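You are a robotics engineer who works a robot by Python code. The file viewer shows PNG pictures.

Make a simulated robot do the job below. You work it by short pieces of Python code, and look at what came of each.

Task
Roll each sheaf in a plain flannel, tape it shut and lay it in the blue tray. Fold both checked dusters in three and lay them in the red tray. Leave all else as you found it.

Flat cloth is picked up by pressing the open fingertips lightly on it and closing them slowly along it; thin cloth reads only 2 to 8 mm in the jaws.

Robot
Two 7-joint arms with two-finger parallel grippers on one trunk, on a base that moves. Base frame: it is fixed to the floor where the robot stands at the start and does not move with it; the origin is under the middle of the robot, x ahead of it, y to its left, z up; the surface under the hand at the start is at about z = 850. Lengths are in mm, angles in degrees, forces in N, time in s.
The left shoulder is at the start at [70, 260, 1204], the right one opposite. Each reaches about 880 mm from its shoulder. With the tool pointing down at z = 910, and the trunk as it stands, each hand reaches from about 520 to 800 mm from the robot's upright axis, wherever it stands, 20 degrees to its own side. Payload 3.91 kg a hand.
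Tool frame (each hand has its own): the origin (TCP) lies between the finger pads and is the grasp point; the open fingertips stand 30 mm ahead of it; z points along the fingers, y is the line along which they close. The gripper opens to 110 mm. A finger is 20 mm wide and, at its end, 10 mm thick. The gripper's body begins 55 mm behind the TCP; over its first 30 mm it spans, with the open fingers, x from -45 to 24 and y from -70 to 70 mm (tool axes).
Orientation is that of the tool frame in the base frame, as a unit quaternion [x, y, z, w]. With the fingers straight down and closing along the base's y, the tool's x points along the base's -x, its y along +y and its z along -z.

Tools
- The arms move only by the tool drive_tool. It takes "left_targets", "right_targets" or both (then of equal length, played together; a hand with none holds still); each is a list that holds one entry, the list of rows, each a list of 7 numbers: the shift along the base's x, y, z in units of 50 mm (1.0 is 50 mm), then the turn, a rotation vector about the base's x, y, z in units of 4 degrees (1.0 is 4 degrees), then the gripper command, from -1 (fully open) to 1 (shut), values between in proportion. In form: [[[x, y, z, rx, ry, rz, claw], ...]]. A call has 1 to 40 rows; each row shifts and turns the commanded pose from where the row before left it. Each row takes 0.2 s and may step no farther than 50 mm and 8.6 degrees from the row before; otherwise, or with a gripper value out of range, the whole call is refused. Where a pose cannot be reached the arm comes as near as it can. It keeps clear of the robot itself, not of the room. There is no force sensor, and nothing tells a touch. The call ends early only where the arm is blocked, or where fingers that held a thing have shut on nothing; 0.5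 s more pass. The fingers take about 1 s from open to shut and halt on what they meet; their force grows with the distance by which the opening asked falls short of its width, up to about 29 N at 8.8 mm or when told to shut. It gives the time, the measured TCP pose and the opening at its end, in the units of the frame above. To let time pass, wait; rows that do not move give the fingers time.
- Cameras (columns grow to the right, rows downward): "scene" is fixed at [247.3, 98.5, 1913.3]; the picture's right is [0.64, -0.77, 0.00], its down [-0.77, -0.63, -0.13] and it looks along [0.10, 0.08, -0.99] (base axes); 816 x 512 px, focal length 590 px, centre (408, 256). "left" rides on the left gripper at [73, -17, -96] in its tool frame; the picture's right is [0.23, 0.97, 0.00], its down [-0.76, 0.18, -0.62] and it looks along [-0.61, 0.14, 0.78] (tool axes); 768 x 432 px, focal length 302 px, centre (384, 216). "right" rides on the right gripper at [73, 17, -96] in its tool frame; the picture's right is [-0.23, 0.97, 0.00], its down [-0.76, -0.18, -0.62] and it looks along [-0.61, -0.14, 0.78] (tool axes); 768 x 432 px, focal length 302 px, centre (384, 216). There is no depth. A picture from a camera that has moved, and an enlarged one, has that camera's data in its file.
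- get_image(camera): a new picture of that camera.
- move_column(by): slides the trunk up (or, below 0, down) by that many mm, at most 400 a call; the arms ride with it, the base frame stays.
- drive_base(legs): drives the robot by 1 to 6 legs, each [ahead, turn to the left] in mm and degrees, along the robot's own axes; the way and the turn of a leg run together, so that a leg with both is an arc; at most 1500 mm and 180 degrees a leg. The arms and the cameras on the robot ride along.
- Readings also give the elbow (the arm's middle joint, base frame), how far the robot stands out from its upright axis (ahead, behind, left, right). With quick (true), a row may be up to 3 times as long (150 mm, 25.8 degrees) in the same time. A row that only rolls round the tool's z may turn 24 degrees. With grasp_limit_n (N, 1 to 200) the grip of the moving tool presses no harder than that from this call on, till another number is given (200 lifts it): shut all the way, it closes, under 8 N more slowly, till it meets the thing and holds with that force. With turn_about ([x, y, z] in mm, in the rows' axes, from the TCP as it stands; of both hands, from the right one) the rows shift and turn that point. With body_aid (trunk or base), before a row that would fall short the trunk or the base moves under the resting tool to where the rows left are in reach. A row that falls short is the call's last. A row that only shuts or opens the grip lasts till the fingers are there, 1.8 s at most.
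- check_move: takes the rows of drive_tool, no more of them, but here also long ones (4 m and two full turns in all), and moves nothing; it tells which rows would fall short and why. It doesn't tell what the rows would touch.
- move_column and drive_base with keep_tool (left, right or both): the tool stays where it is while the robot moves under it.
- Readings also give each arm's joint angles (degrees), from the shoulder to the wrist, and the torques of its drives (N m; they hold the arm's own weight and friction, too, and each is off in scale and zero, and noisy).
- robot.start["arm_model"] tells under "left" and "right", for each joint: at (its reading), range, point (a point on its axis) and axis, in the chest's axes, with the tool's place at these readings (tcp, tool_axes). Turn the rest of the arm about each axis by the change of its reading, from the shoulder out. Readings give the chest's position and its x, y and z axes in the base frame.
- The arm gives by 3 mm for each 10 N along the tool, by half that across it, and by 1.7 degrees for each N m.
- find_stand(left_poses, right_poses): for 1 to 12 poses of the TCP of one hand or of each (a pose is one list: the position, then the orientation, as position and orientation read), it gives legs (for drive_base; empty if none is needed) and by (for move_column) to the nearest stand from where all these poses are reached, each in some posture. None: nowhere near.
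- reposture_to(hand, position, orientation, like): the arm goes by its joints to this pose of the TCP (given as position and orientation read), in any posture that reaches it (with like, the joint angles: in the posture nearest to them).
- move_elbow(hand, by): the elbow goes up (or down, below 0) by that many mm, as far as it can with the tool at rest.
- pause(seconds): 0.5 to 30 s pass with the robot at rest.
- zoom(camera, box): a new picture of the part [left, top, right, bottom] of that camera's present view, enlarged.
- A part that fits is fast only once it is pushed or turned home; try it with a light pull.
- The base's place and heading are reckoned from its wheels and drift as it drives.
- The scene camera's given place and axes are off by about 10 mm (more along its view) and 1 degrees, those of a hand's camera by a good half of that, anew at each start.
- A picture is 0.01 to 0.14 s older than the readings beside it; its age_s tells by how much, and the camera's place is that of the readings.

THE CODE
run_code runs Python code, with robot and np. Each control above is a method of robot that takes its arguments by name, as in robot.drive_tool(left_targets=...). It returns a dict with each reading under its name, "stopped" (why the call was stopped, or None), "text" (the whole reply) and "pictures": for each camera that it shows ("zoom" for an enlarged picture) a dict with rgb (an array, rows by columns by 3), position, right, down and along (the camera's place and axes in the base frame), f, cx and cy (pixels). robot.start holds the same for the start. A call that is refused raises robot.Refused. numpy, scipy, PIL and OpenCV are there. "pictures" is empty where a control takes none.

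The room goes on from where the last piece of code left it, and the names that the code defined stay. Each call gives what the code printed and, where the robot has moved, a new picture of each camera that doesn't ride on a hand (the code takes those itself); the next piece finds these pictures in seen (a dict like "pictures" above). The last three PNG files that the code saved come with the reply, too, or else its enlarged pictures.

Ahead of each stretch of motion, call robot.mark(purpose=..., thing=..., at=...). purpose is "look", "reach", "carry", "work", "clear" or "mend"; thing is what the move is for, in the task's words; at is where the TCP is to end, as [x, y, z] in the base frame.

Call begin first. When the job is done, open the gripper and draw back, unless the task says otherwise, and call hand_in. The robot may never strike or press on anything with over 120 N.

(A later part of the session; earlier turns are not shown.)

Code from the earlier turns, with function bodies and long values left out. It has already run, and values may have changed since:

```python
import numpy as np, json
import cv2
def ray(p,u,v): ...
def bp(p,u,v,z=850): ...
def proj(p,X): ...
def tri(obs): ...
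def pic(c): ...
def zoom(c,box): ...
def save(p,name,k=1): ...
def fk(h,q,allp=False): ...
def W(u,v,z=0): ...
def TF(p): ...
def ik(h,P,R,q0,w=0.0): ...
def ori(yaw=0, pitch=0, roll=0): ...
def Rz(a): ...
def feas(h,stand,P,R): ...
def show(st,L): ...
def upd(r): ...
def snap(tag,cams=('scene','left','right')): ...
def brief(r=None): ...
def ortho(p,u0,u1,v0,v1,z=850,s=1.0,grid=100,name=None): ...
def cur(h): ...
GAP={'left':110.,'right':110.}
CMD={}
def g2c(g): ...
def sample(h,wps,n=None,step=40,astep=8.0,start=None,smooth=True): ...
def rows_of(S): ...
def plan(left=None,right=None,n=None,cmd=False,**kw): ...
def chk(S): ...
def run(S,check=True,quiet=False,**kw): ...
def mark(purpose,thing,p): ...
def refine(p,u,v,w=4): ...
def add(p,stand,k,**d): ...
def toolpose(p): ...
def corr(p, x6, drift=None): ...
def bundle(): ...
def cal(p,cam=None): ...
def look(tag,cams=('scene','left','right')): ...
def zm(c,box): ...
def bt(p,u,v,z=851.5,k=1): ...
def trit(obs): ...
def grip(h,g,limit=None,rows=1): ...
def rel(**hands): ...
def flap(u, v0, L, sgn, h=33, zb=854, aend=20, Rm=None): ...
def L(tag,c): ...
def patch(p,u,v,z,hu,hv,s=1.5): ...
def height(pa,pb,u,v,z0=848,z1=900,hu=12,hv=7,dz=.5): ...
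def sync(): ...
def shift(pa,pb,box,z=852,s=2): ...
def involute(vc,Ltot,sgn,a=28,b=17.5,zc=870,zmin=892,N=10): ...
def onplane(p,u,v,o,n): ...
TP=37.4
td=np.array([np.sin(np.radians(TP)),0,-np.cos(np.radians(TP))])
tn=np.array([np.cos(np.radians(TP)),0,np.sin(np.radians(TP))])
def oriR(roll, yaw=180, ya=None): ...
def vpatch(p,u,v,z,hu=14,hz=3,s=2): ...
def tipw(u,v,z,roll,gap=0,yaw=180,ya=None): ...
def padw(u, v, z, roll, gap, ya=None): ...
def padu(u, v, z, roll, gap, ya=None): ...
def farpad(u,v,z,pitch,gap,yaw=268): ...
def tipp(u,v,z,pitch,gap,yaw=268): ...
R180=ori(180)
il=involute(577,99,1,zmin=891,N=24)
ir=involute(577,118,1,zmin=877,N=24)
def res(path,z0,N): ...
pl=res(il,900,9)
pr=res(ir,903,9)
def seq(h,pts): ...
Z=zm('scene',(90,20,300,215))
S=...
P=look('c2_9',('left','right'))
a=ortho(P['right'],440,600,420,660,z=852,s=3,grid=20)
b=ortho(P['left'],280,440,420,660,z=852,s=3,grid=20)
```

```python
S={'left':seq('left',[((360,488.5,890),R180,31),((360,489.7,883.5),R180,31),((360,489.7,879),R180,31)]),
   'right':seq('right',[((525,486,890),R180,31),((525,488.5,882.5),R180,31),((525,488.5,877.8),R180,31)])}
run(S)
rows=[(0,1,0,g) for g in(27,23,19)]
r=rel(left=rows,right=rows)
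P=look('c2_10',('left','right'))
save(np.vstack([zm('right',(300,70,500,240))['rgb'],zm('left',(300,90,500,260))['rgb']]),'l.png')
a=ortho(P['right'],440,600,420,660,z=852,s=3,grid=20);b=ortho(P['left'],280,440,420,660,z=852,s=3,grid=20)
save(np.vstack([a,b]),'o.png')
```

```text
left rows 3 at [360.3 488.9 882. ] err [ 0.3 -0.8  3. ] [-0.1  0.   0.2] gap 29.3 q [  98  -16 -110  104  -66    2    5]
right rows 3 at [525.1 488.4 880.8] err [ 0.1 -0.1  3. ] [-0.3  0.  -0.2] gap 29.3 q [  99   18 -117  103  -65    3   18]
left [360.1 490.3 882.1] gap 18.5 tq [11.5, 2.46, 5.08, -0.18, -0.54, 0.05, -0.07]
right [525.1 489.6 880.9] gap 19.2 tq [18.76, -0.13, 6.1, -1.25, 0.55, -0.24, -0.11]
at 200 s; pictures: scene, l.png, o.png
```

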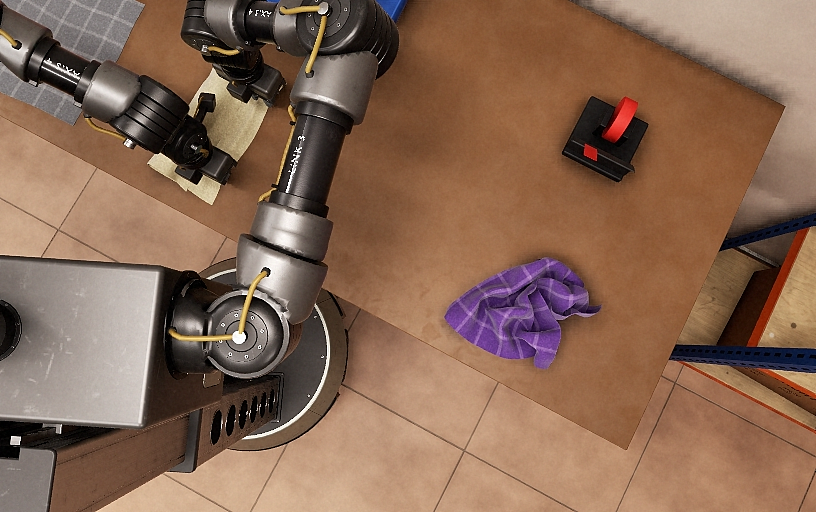

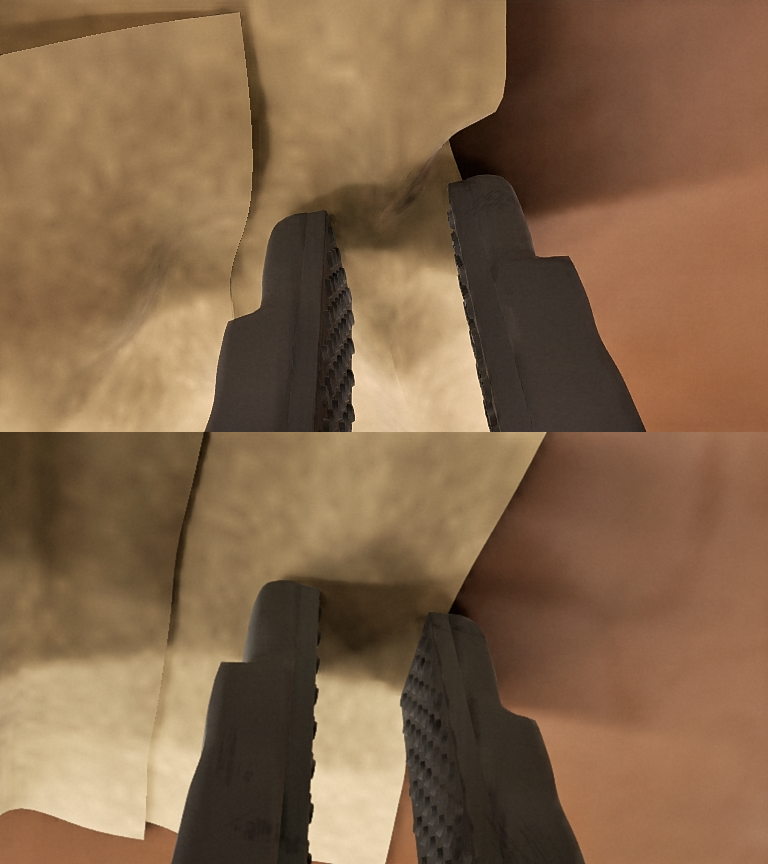

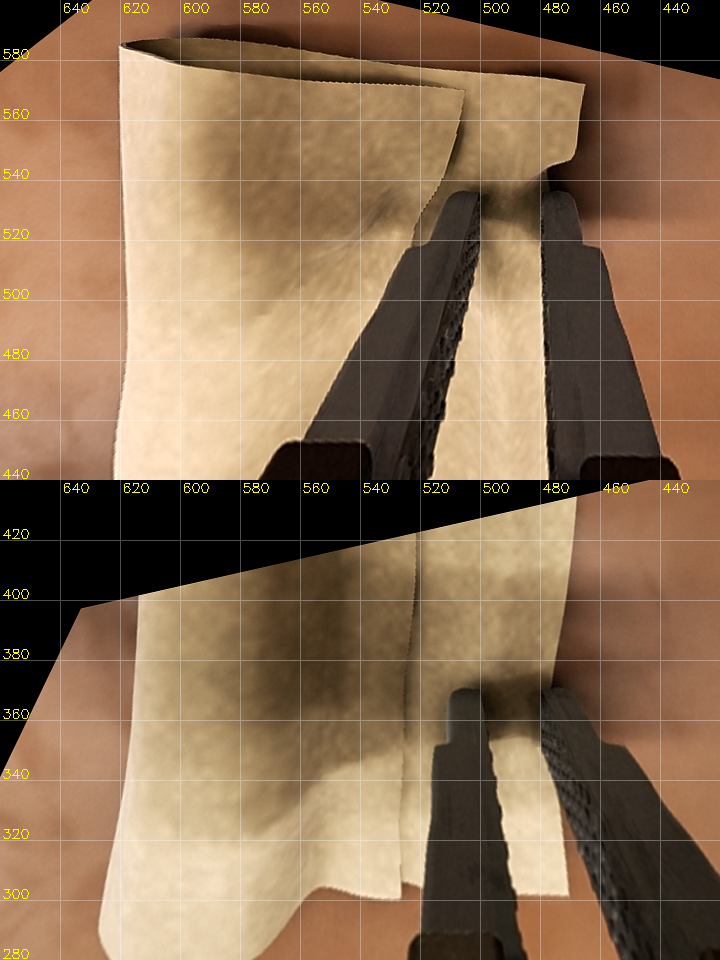

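```python
a=L('c2_9','left');b=L('c2_10','left')
for box in[(372,420,490,530),(372,420,476,512),(305,350,470,530),(380,425,530,600)]:print(box,shift(a,b,box))
A=ortho(a,330,420,460,550,z=852,s=6,grid=0);B=ortho(b,330,420,460,550,z=852,s=6,grid=0)
def enh(im):
    g=im.astype(np.float32).mean(2);g=g/(cv2.GaussianBlur(g,(0,0),25)+1);return np.clip((g-1)*900+128,0,255).astype(np.uint8)
save(np.hstack([enh(A),enh(B)]),'o.png')
save(zm('left',(350,140,450,220)),'l.png')
Z=zm('scene',(130,110,260,215));save(Z,'s.png')
```

```text
(372, 420, 490, 530) (0.0, -0.5, 0.8)
(372, 420, 476, 512) (-12.0, -7.5, 0.76)
(305, 350, 470, 530) (2.5, -6.0, 0.98)
(380, 425, 530, 600) (2.5, -1.5, 0.99)
at 200 s; pictures: o.png, l.png, s.png
```

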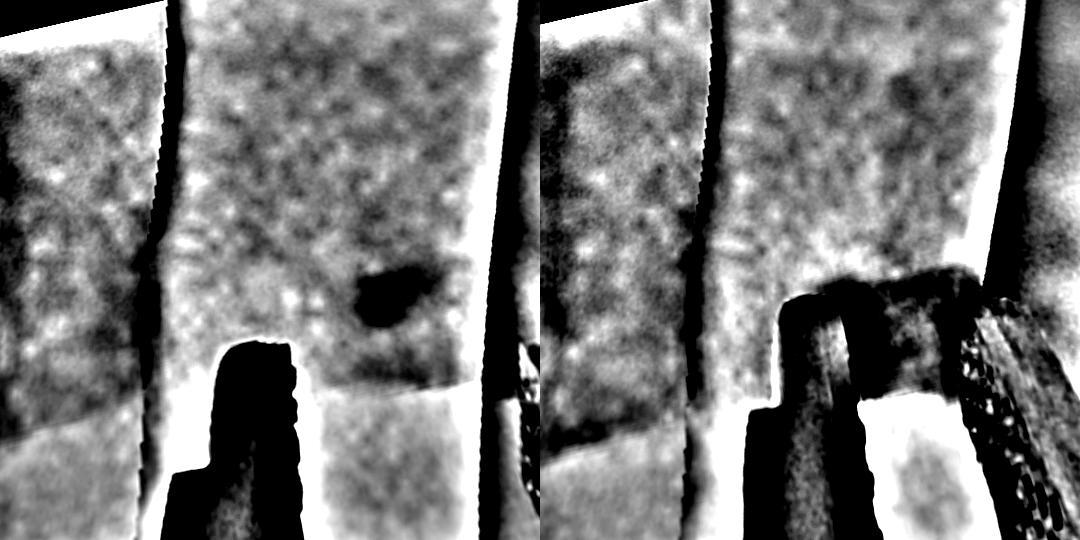

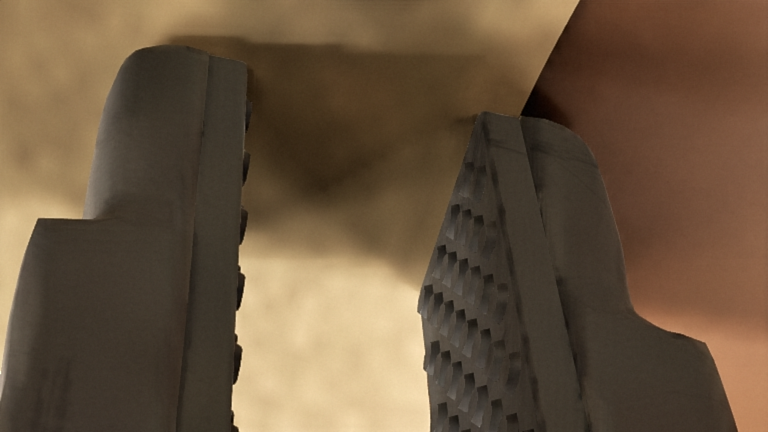

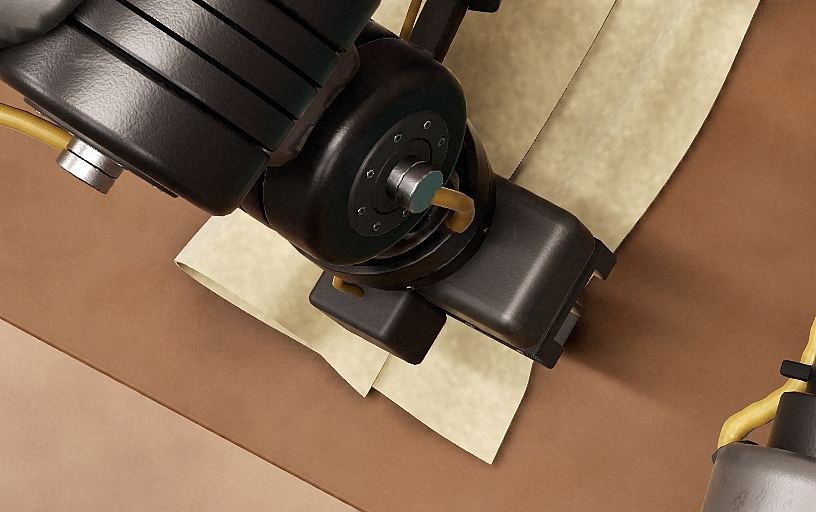

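```python
rows=[(0,1,0,g) for g in(15,11,6,0)]
r=rel(left=rows,right=rows)
P=look('c2_11',('left','right'))
save(np.vstack([zm('right',(300,70,500,240))['rgb'],zm('left',(300,90,500,260))['rgb']]),'l.png')
a=ortho(P['right'],440,600,420,660,z=852,s=3,grid=20);b=ortho(P['left'],280,440,420,660,z=852,s=3,grid=20)
save(np.vstack([a,b]),'o.png');brief()
```

```text
left [360.1 494.7 882.2] gap 0.0 tq [11.99, 2.31, 4.64, -0.64, -0.58, 0.15, -0.13]
right [524.1 494.5 880.9] gap 3.1 tq [19.25, 0.07, 5.99, -0.95, 0.4, -0.2, -0.06]
t 201.3 stopped None base [-76.2, 409.5, 36.4] chest 1202.5
  left uvz [360.1 494.7 882.2] gap 0.0 q [  98  -16 -111  105  -66    2    5]
  right uvz [524.1 494.5 880.9] gap 3.1 q [  99   17 -117  102  -65    3   18]
at 201 s; pictures: scene, l.png, o.png
```

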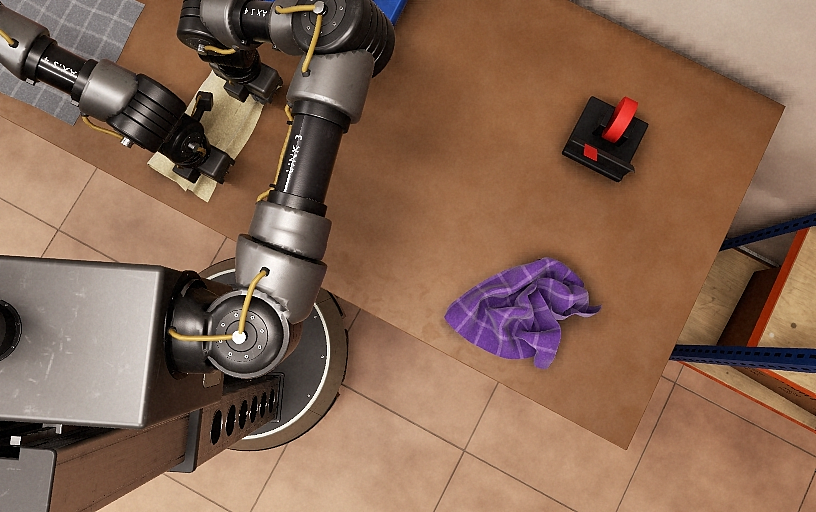

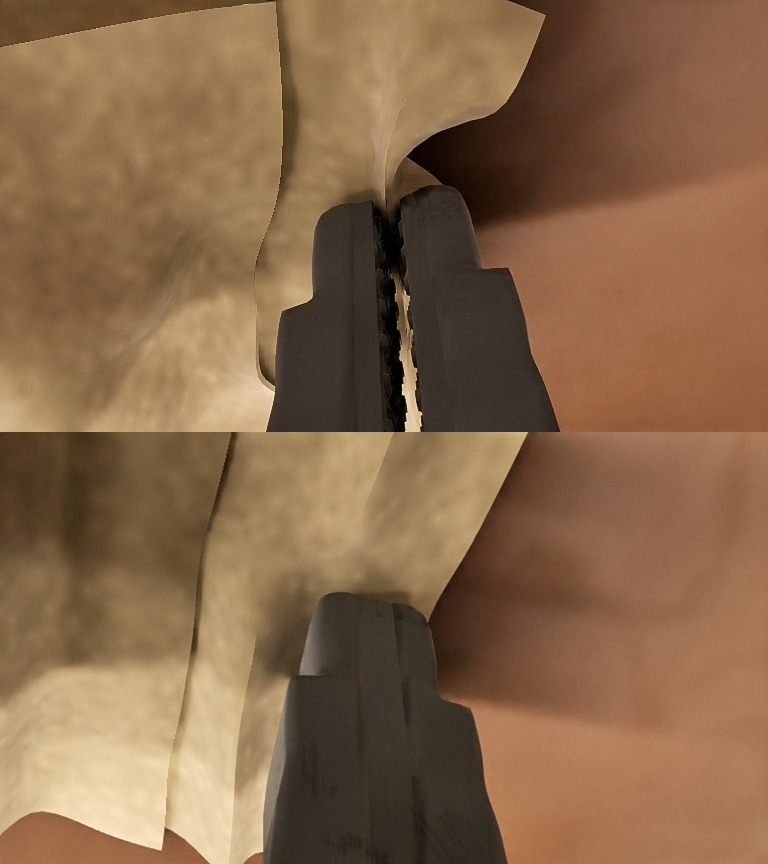

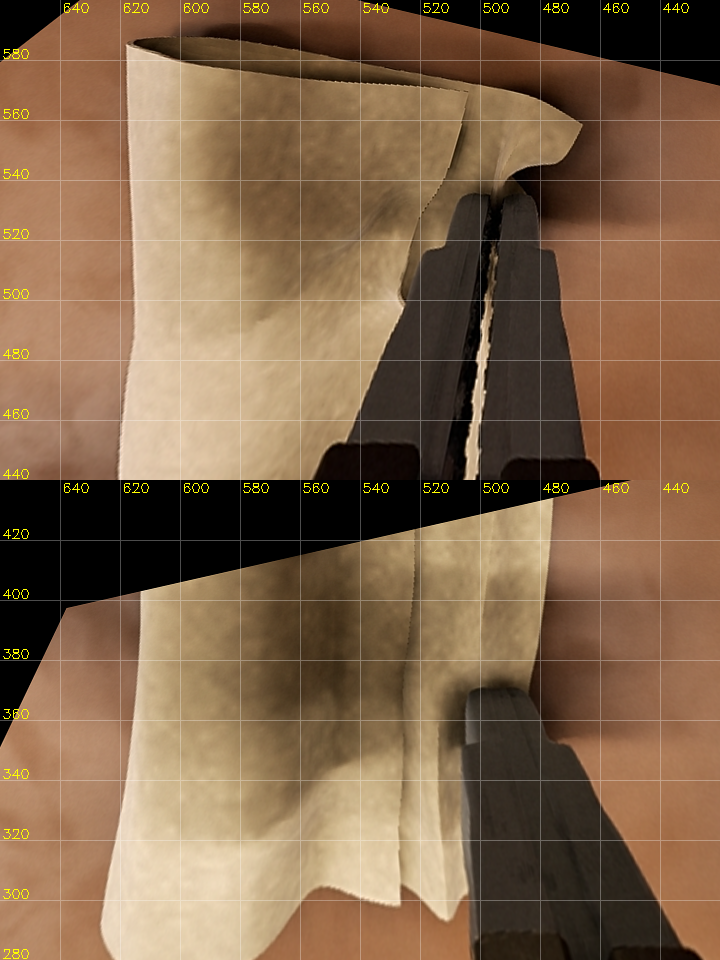

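```python
mark('mend','cream flannel, right edge',(365,495,885))
r=rel(left=[(0,0,12,0),(2,-1,14,18),(3,-1,0,38)])
P=look('c2_12',('left','right'))
save(P['left'],'l.png',1.5)
b=ortho(P['left'],280,450,440,600,z=852,s=5,grid=20,name='o.png')
Z=zm('scene',(130,90,290,215));a=ortho(Z,280,500,440,600,z=852,s=4,grid=20,name='s.png')
```

```text
left [364.8 493.7 905.8] gap 37.9 tq [12.88, 2.1, 7.91, -1.36, -0.06, -0.17, -0.1]
at 203 s; pictures: scene, l.png, o.png, s.png
```

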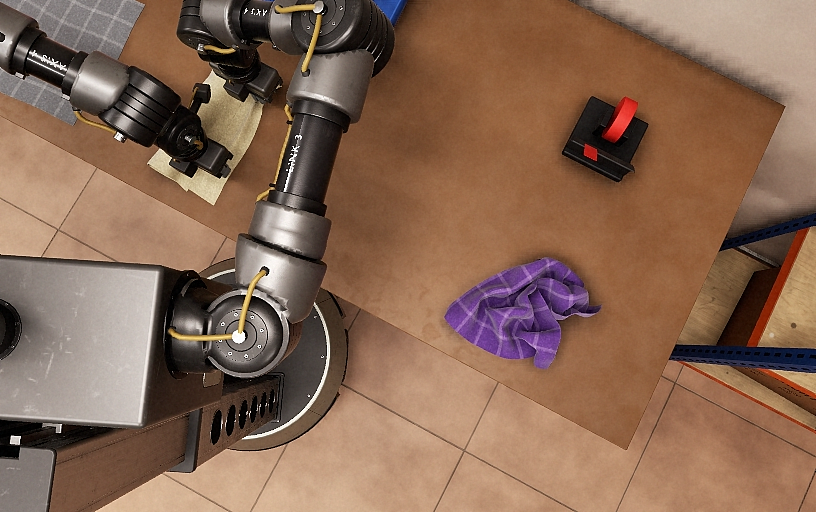

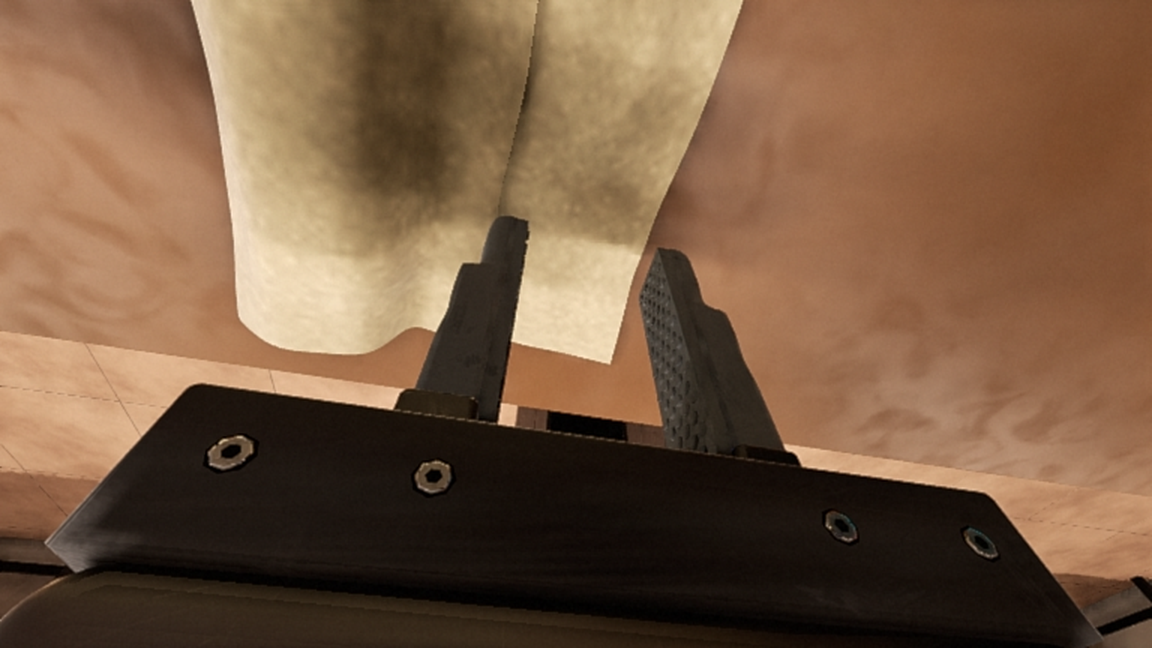

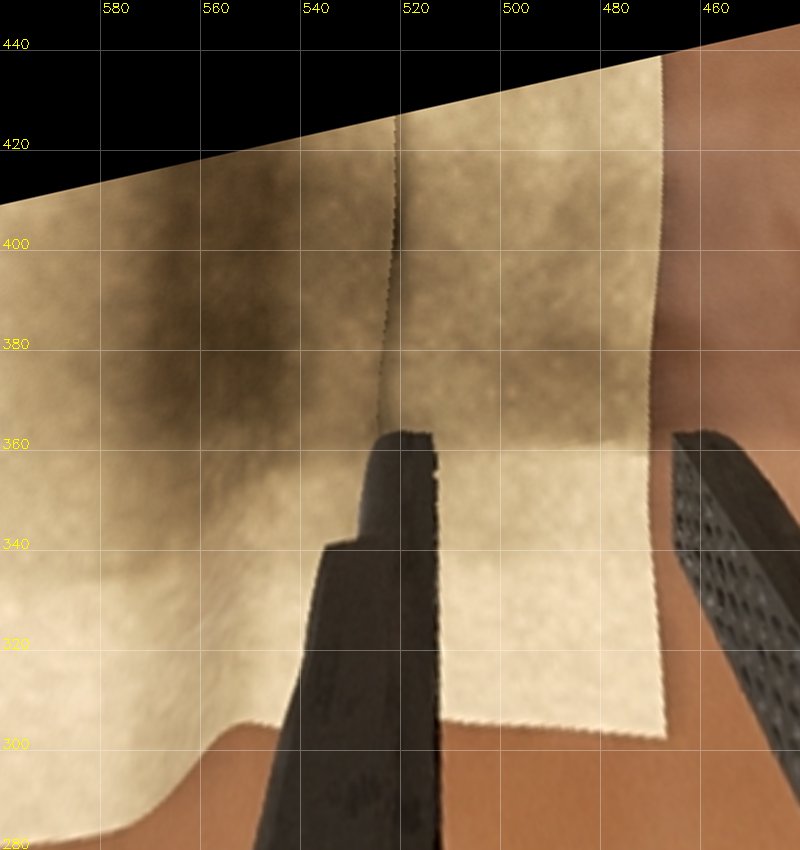

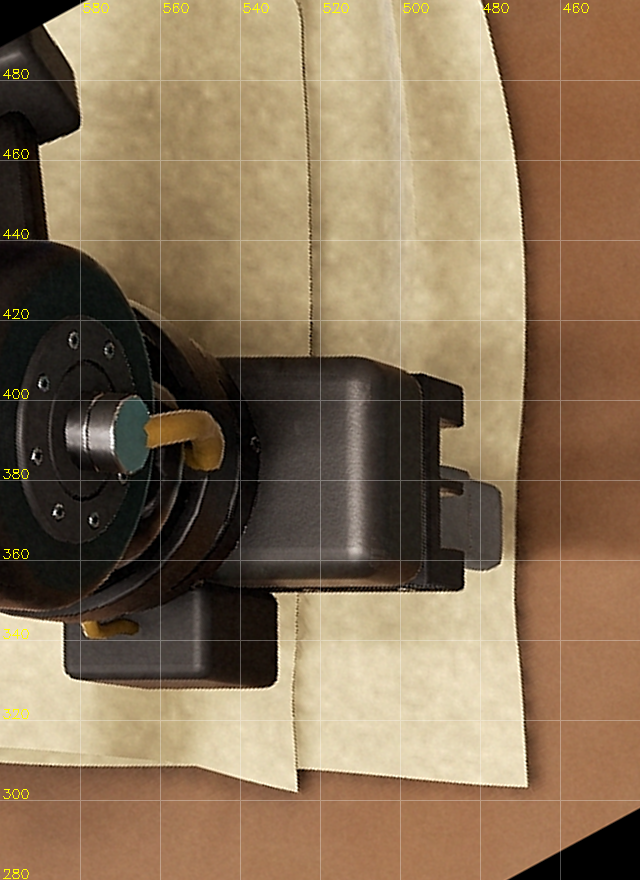

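```python
print(CMD['left'][0])
r=rel(left=[(-3,0,-14,38),(0,0,-7,38),(0,0,-5,38)])
r=rel(left=[(0,1,0,g) for g in(34,30,26,22)])
P=look('c2_13',('left',));save(zm('left',(300,90,500,260)),'l.png')
b=ortho(P['left'],280,450,440,600,z=852,s=4,grid=20,name='o.png')
```

```text
[365.  494.7 905. ]
left [361.5 494.1 882.1] gap 37.9 tq [11.5, 1.63, 5.78, -0.45, 0.05, -0.27, -0.13]
left [361.7 497.  882.1] gap 21.6 tq [12.54, 2.39, 5.59, -0.52, -0.48, -0.23, -0.12]
at 205 s; pictures: scene, l.png, o.png
```

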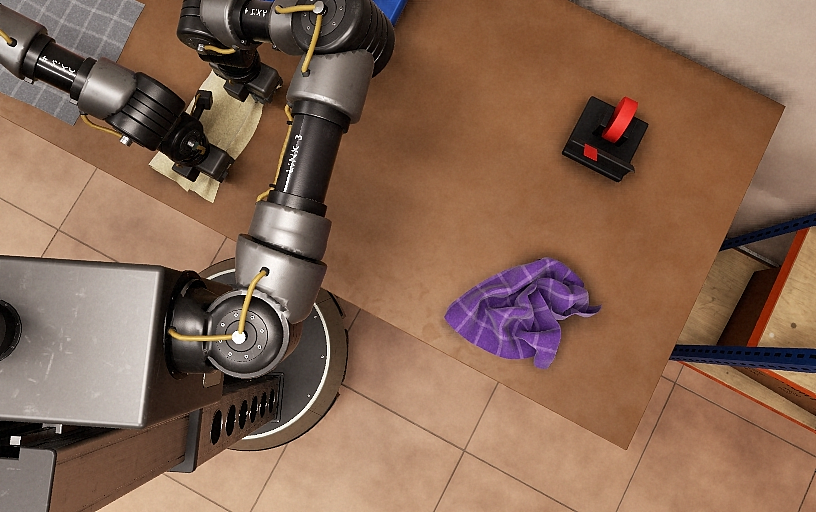

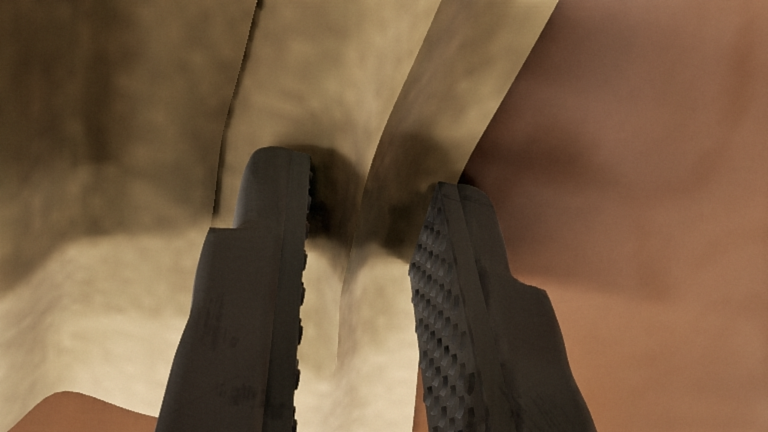

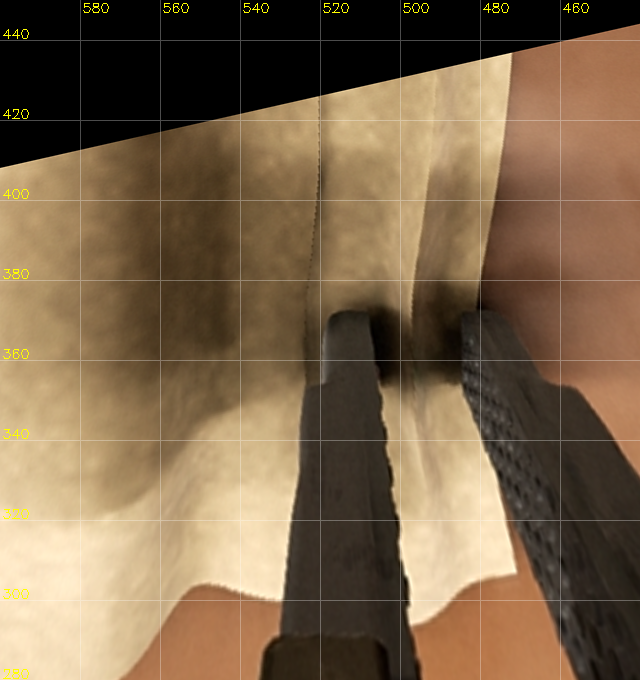

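```python
r=rel(left=[(0,2,0,g) for g in(17,11,5,0)])
P=look('c2_14',('left','right'))
a=ortho(P['right'],440,600,440,660,z=852,s=3,grid=20);b=ortho(P['left'],280,440,440,660,z=852,s=3,grid=20)
save(np.vstack([a,b]),'o.png')
Z=zm('scene',(130,50,300,215));ortho(Z,280,600,440,660,z=880,s=3,grid=20,name='s.png')
pa,pb=L('c2_12','left'),P['left']
for u in(365,400):
    print(u,[(v,height(L('c2_9','left'),L('c2_12','left'),u,v)) for v in range(540,600,10)])
for u in(460,490,520):
    print(u,[(v,height(P['right'],Z,u,v)) for v in range(540,600,10)])
brief()
```

```text
left [361.8 505.9 882.1] gap 2.2 tq [12.25, 0.28, 5.95, -1.3, -0.07, -0.29, -0.05]
365 [(540, (873.5, 0.48)), (550, (877.0, 0.64)), (560, (878.5, 0.76)), (570, (888.5, 0.75)), (580, (888.5, 0.87)), (590, (878.0, 0.69))]
400 [(540, (880.0, 0.86)), (550, (891.5, 0.92)), (560, (892.0, 0.96)), (570, (896.0, 0.28)), (580, (889.5, 0.31)), (590, (876.5, 0.54))]
460 [(540, (860.0, 0.22)), (550, (878.0, 0.31)), (560, (874.0, 0.32)), (570, (853.0, 0.31)), (580, (893.5, 0.29)), (590, (876.0, 0.32))]
490 [(540, (899.5, 0.2)), (550, (862.5, 0.29)), (560, (882.5, 0.48)), (570, (868.5, 0.29)), (580, (888.0, 0.44)), (590, (887.0, 0.39))]
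520 [(540, (892.0, 0.36)), (550, (865.0, 0.26)), (560, (868.5, 0.33)), (570, (869.0, 0.37)), (580, (869.5, 0.24)), (590, (882.5, 0.28))]
t 206.0 stopped None base [-76.2, 409.5, 36.4] chest 1202.4
  left uvz [361.8 505.9 882.1] gap 2.2 q [  99  -14 -111  105  -65    2    4]
  right uvz [524.5 495.2 880.9] gap 2.9 q [  99   17 -117  102  -65    3   18]
at 206 s; pictures: scene, o.png, s.png
```

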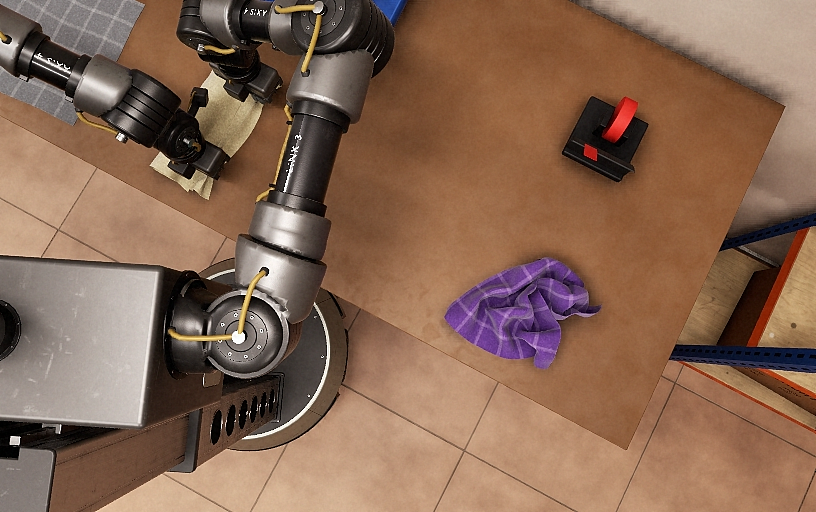

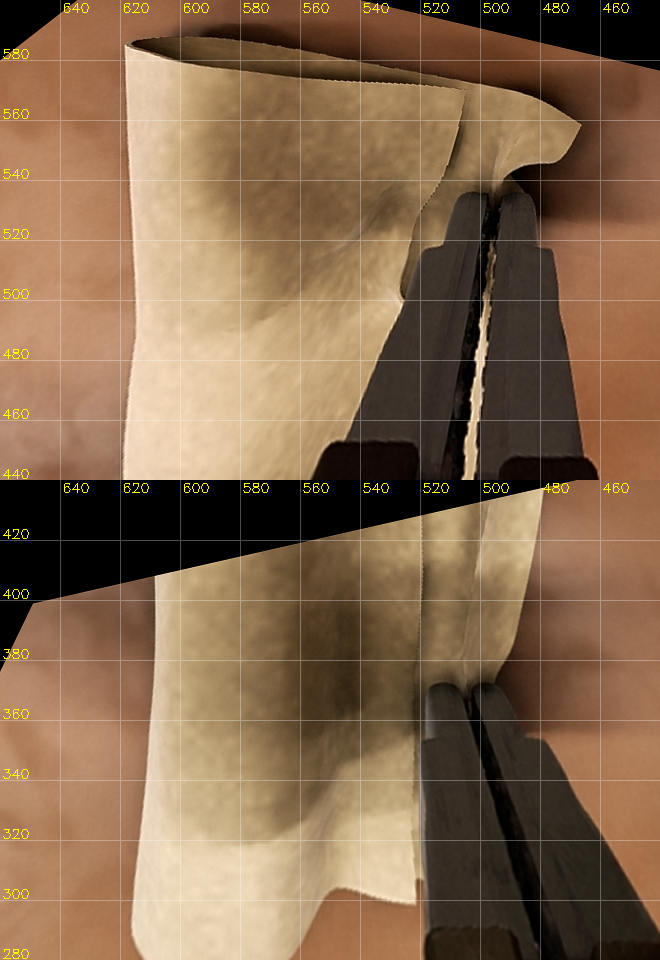

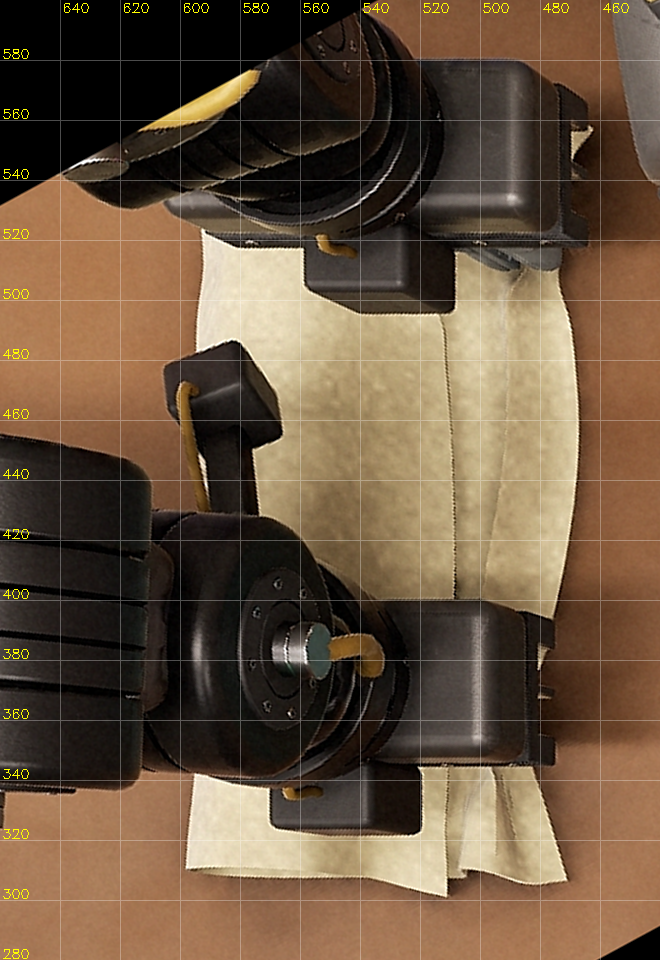

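```python
il=involute(570,66,-1,b=18.5,zc=871,zmin=893.5,N=7);ir=involute(570,76,-1,b=18.5,zc=871,zmin=892,N=7)
print(np.c_[il,ir].round(0))
pl=[(506.5,862),(510,874),(518,887),(530,897),(542,900),(553,898),(562,894)]
pr=[(496,864),(501,879),(512,893),(528,903),(545,905),(560,900),(570,892)]
S={'left':seq('left',[((362,v,z+30),R180,0) for v,z in pl]),'right':seq('right',[((524.5,v,z+30),R180,0) for v,z in pr])}
mark('work','cream flannel over the orange sheaf',(442,566,923))
run(S)
P=look('c2_15',('left','right'))
save(P['left'],'l.png',1.5);save(P['right'],'r.png',1.5)
Z=zm('scene',(110,50,300,215));a=ortho(Z,280,600,460,680,z=880,s=3,grid=20,name='s.png')
```

```text
[[504. 853. 494. 853.]
 [505. 865. 496. 870.]
 [509. 877. 502. 886.]
 [516. 887. 513. 899.]
 [525. 895. 528. 908.]
 [536. 900. 545. 910.]
 [549. 899. 561. 905.]
 [559. 893. 572. 892.]]
left rows 7 at [362.8 562.  924.8] err [0.8 0.  0.8] [0.2 0.1 0.1] gap 2.2 q [ 104   -5 -108  112  -67    5    2]
right rows 7 at [524.7 570.1 922. ] err [0.2 0.1 0. ] [-0.1 -0.1 -0. ] gap 2.9 q [ 102    7 -114   90  -67   12   18]
at 208 s; pictures: scene, l.png, r.png, s.png
```

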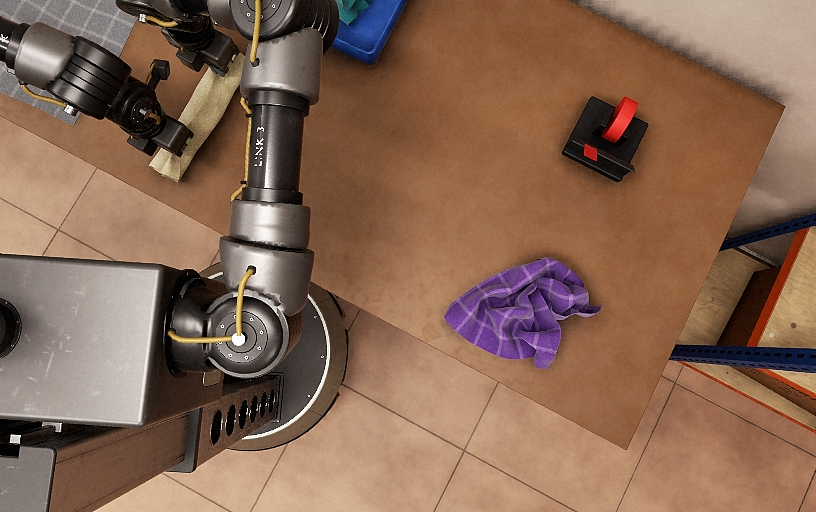

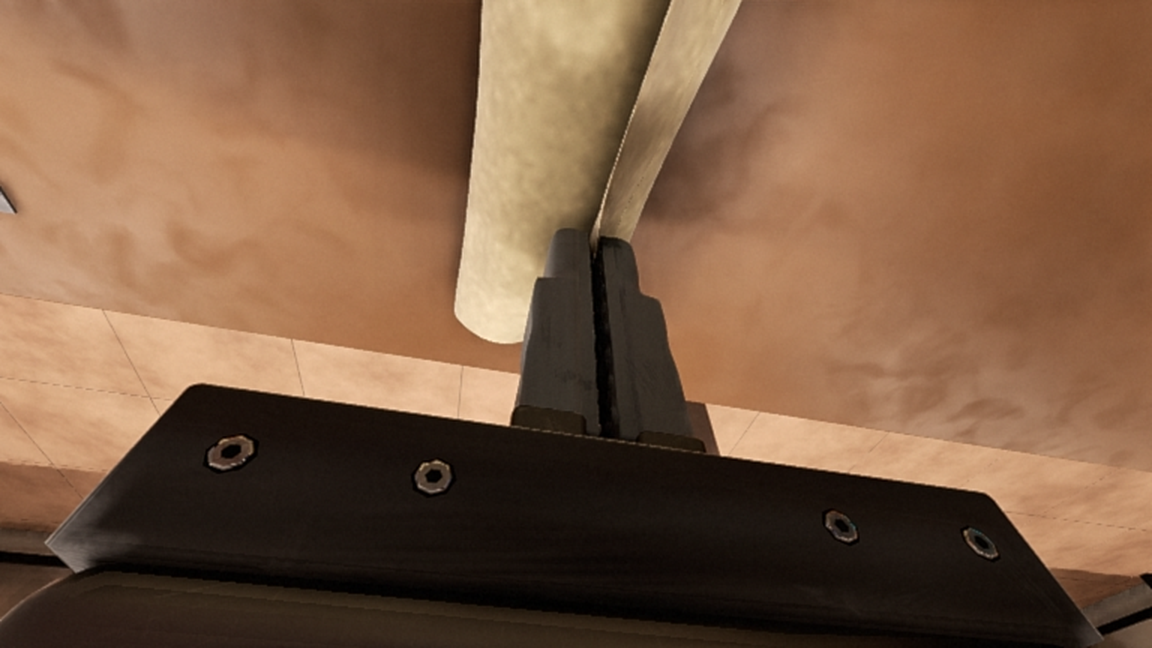

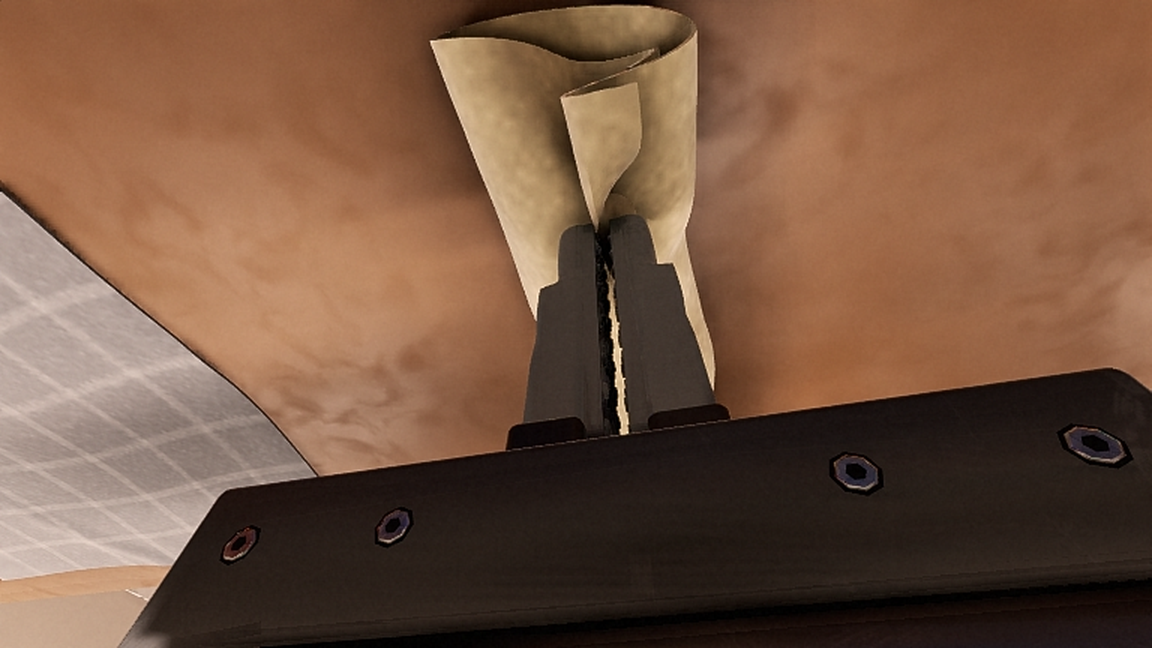

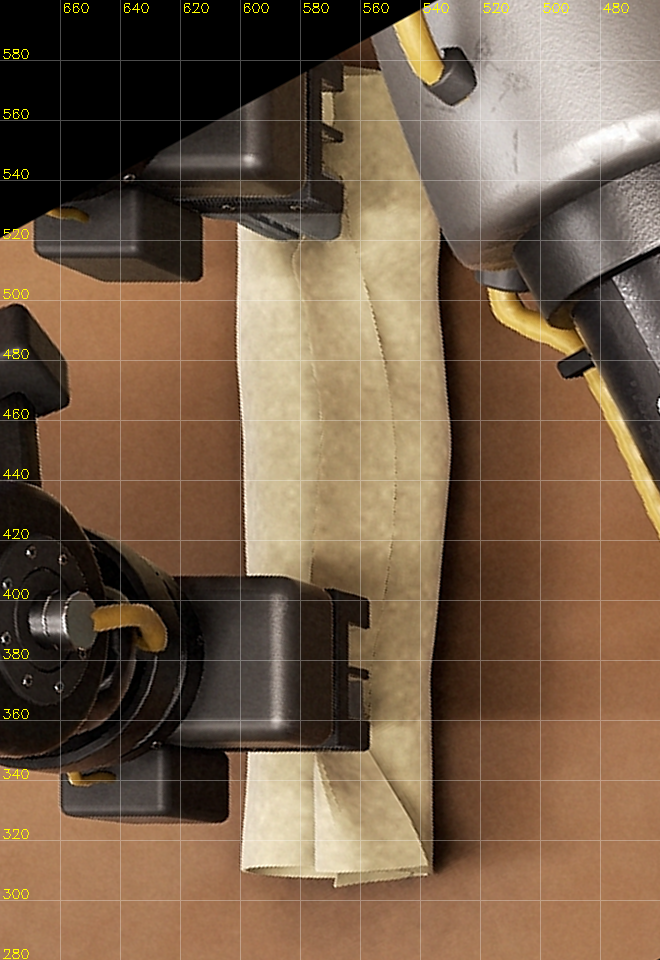

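```python
pl=[(565,893,10),(571,892.5,20),(579,892.5,26),(590,892.5,26),(601,891.5,26),(610,889,26)]
pr=[(573,891,10),(579,890,20),(586,889,26),(595,889,26),(603,888,26),(610,886,26)]
S={'left':seq('left',[((362,v,z+30),R180,g) for v,z,g in pl]),'right':seq('right',[((524.5,v,z+30),R180,g) for v,z,g in pr])}
mark('work','cream flannel, hem smoothed down',(442,610,918))
run(S)
P=look('c2_16',('left','right'))
save(P['left'],'l.png',1.5);save(P['right'],'r.png',1.5)
Z=zm('scene',(110,50,300,215));a=ortho(Z,280,600,460,680,z=880,s=3,grid=20,name='s.png')
```

```text
left rows 6 at [362.3 609.8 919.2] err [ 0.3 -0.2  0.2] [0.2 0.1 0.1] gap 25.9 q [ 104    2 -111  115  -66    4   -3]
right rows 6 at [524.6 610.4 915.9] err [ 0.1  0.4 -0.1] [-0.1  0.  -0. ] gap 25.9 q [ 101    1 -115   81  -67   14   15]
at 210 s; pictures: scene, l.png, r.png, s.png
```

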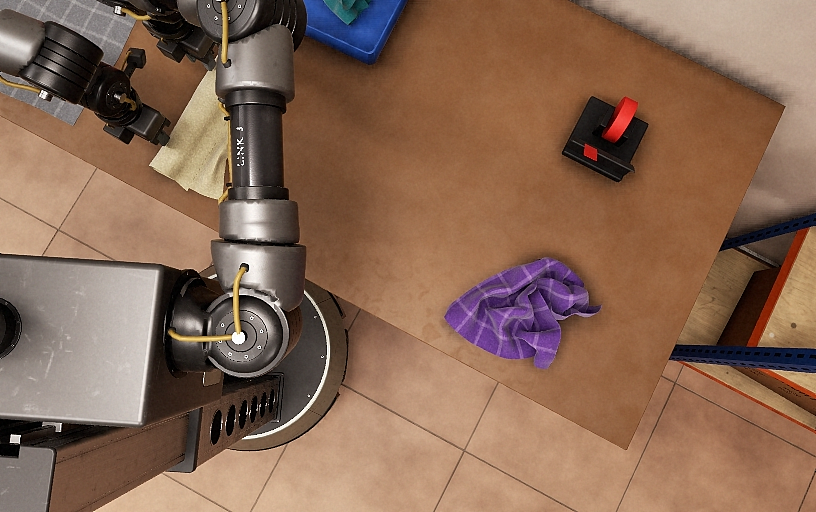

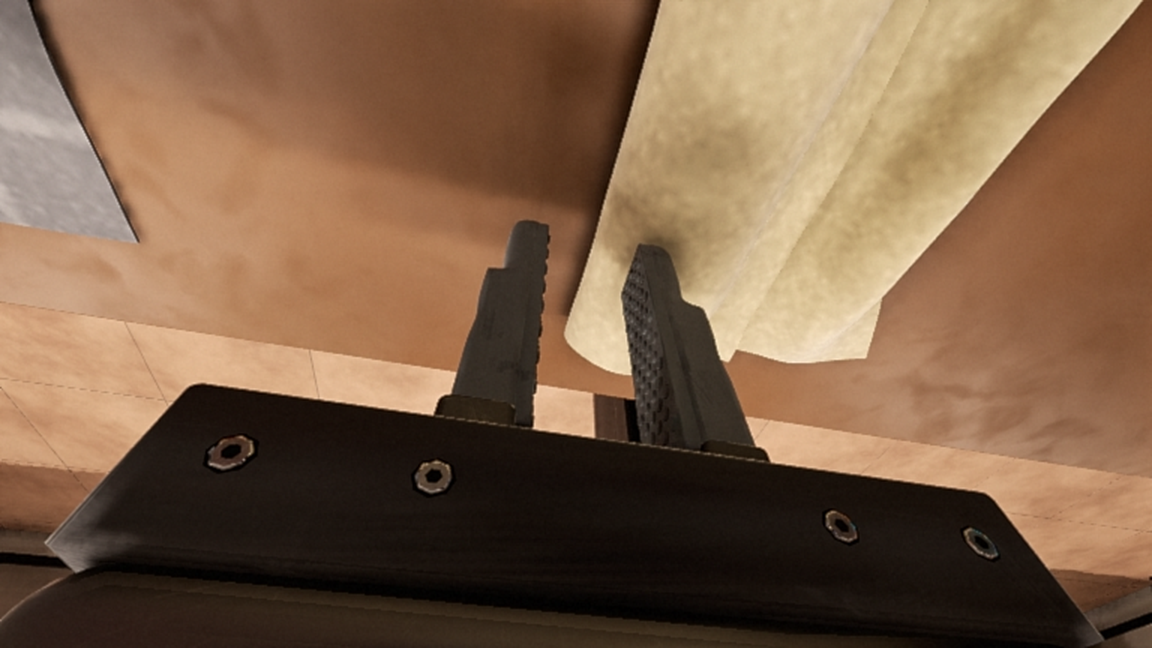

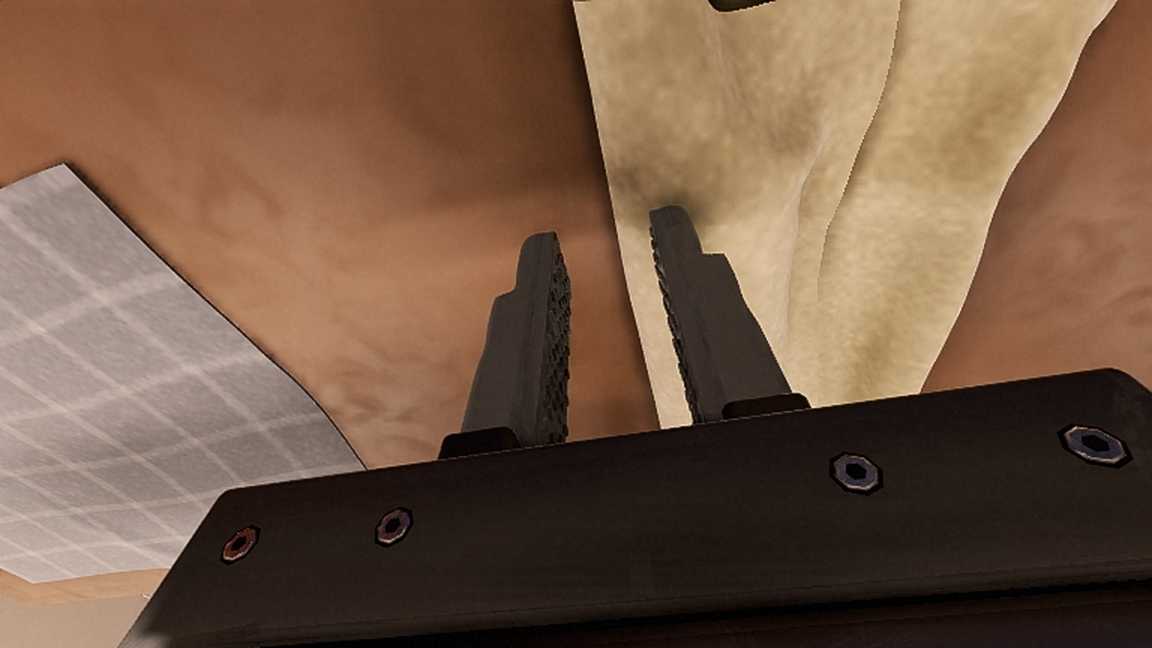

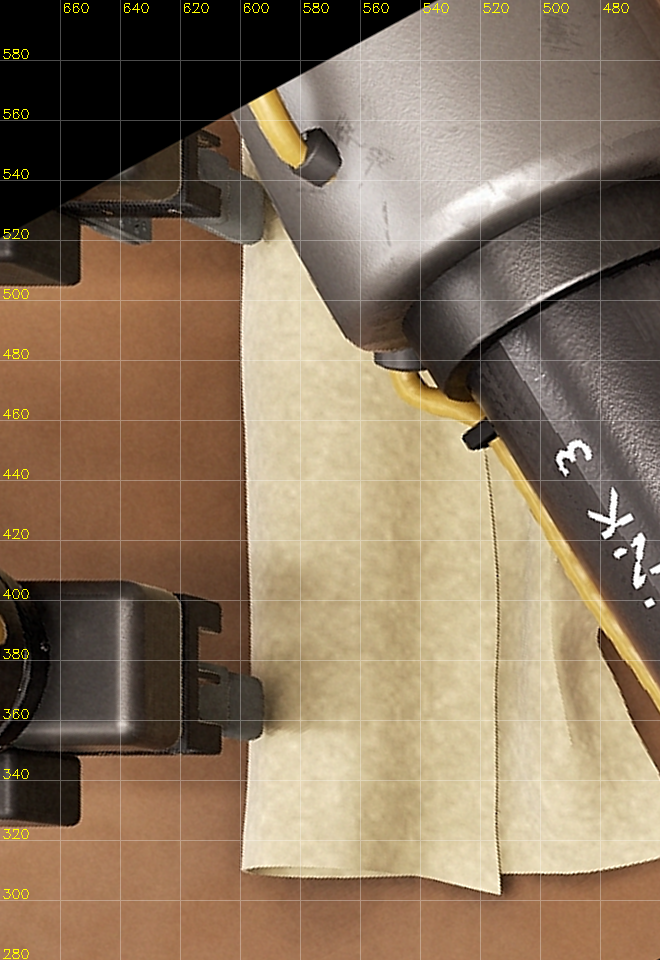

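```python
a=ortho(P['right'],400,600,420,640,z=852,s=3,grid=20);b=ortho(P['left'],280,440,420,640,z=852,s=3,grid=20)
save(np.vstack([a,b]),'o.png')
print(TP,td,tn)
E=np.array([665.5,-91,975.]);Rt=ori(90,TP);c=E-16*td;print(c,Rt[:,2])
def lp(u,v,z,pitch,roll,gap=0,yaw=180):
    R=ori(yaw,pitch,roll);return (np.array([u,v,z],float)-30*R[:,2],R,gap)
Ls=[('tape','right',c,Rt),('tape pre','right',c-60*td,Rt),('tape peel','right',c+tn*28-td*30,Rt)]
for pitch,roll in[(30,-20),(40,-20),(40,-35),(30,-35),(45,0)]:
    for v in(515,590):
        p,R,_=lp(405,v,888,pitch,roll);Ls.append((f'pin{pitch},{roll},{v}','left',p,R))
show((7,416,24.9,1203),Ls)
print([ (j['range']) for j in robot.start['arm_model']['right']['joints']] if 'joints' in robot.start['arm_model']['right'] else robot.start['arm_model']['right'])
```

```text
37.4 [ 0.61  0.   -0.79] [0.79 0.   0.61]
[655.78 -91.   987.71] [ 0.61  0.   -0.79]
stand (7, 416, 24.9, 1203)
  tape             r  38 [ 69 106 -78 102 -46 -10  20] [ 272 -157 1237]
  tape pre         r  33 [ 63 114 -68 110 -50  -7  24] [ 235 -160 1270]
  tape peel        r  31 [ 64 107 -67 102 -53  -7  21] [ 273 -156 1250]
  pin30,-20,515    l  19 [  87    4 -102  125  -62  -41    3] [ 307  835 1179]
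  pin30,-20,590    l  16 [ 83  19 -98 128 -60 -38 -11] [ 254  918 1157]
  pin40,-20,515    l  16 [  88   -1 -108  128  -66  -56   14] [ 318  808 1178]
  pin40,-20,590    l  12 [ 79  18 -99 132 -60 -54 -11] [ 250  916 1129]
  pin40,-35,515    l  15 [ 60  18 -84 129 -50 -56 -29] [ 214  897 1020]
  pin40,-35,590    l  14 [ 56  31 -77 130 -46 -46 -40] [ 149  957 1021]
  pin30,-35,515    l  19 [ 69  18 -87 125 -53 -40 -21] [ 238  905 1071]
  pin30,-35,590    l  18 [ 67  30 -82 126 -51 -31 -31] [ 178  963 1071]
  pin45,0,515      l  11 [  28    2  -66  127  -20 -104 -116] [139 747 874]
  pin45,0,590      l  12 [  19    7  -51  132  -15  -99 -135] [ 79 763 852]
{'at': [134.81, 5.33, -85.49, 120.84, -69.99, 41.78, -144.79], 'range': [[-66.0, 170.0], [-23.0, 147.0], [-147.0, 147.0], [2.0, 144.0], [-84.0, 84.0], [-115.0, 115.0], [-172.0, 172.0]], 'point': [[69.8, -188.0, 0.1], [69.8, -260.3, 0.0], [150.0, -270.9, 79.7], [337.4, -264.7, 269.4], [274.3, -42.6, 230.6], [316.5, -13.0, 172.7], [316.4, -13.1, 117.7]], 'axis': [[0.0, -1.0, -0.0002], [0.7049, 0.0001, -0.7093], [0.7062, -0.0929, 0.7018], [-0.7079, -0.0784, 0.702], [0.6116, 0.4291, 0.6647], [-0.5741, 0.8188, -0.0002], [-0.0016, -0.0014, -1.0]], 'slides': [False, False, False, False, False, False, False], 'tcp': [316.2, -13.3, -17.3], 'tool_axes': [[-1.0, 0.0029, 0.0016], [0.0029, 1.0, -0.0014], [-0.0016, -0.0014, -1.0]]}
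at 210 s; pictures: o.png
```

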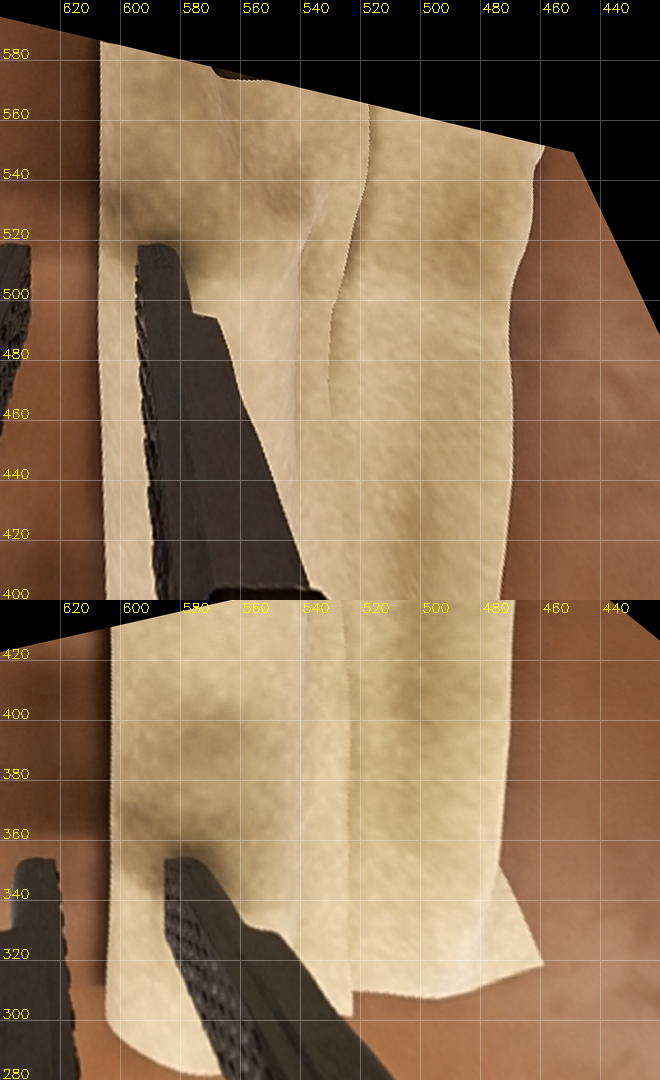

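```python
Z=zm('scene',(140,110,260,210));save(Z,'s.png',1.3)
save(zm('left',(440,0,768,260)),'l.png',1.3);save(zm('right',(480,0,768,280)),'r.png',1.3)
print(TF(Z['position']))
```

```text
[ 259.17   40.37 1927.61]
at 210 s; pictures: s.png, l.png, r.png
```

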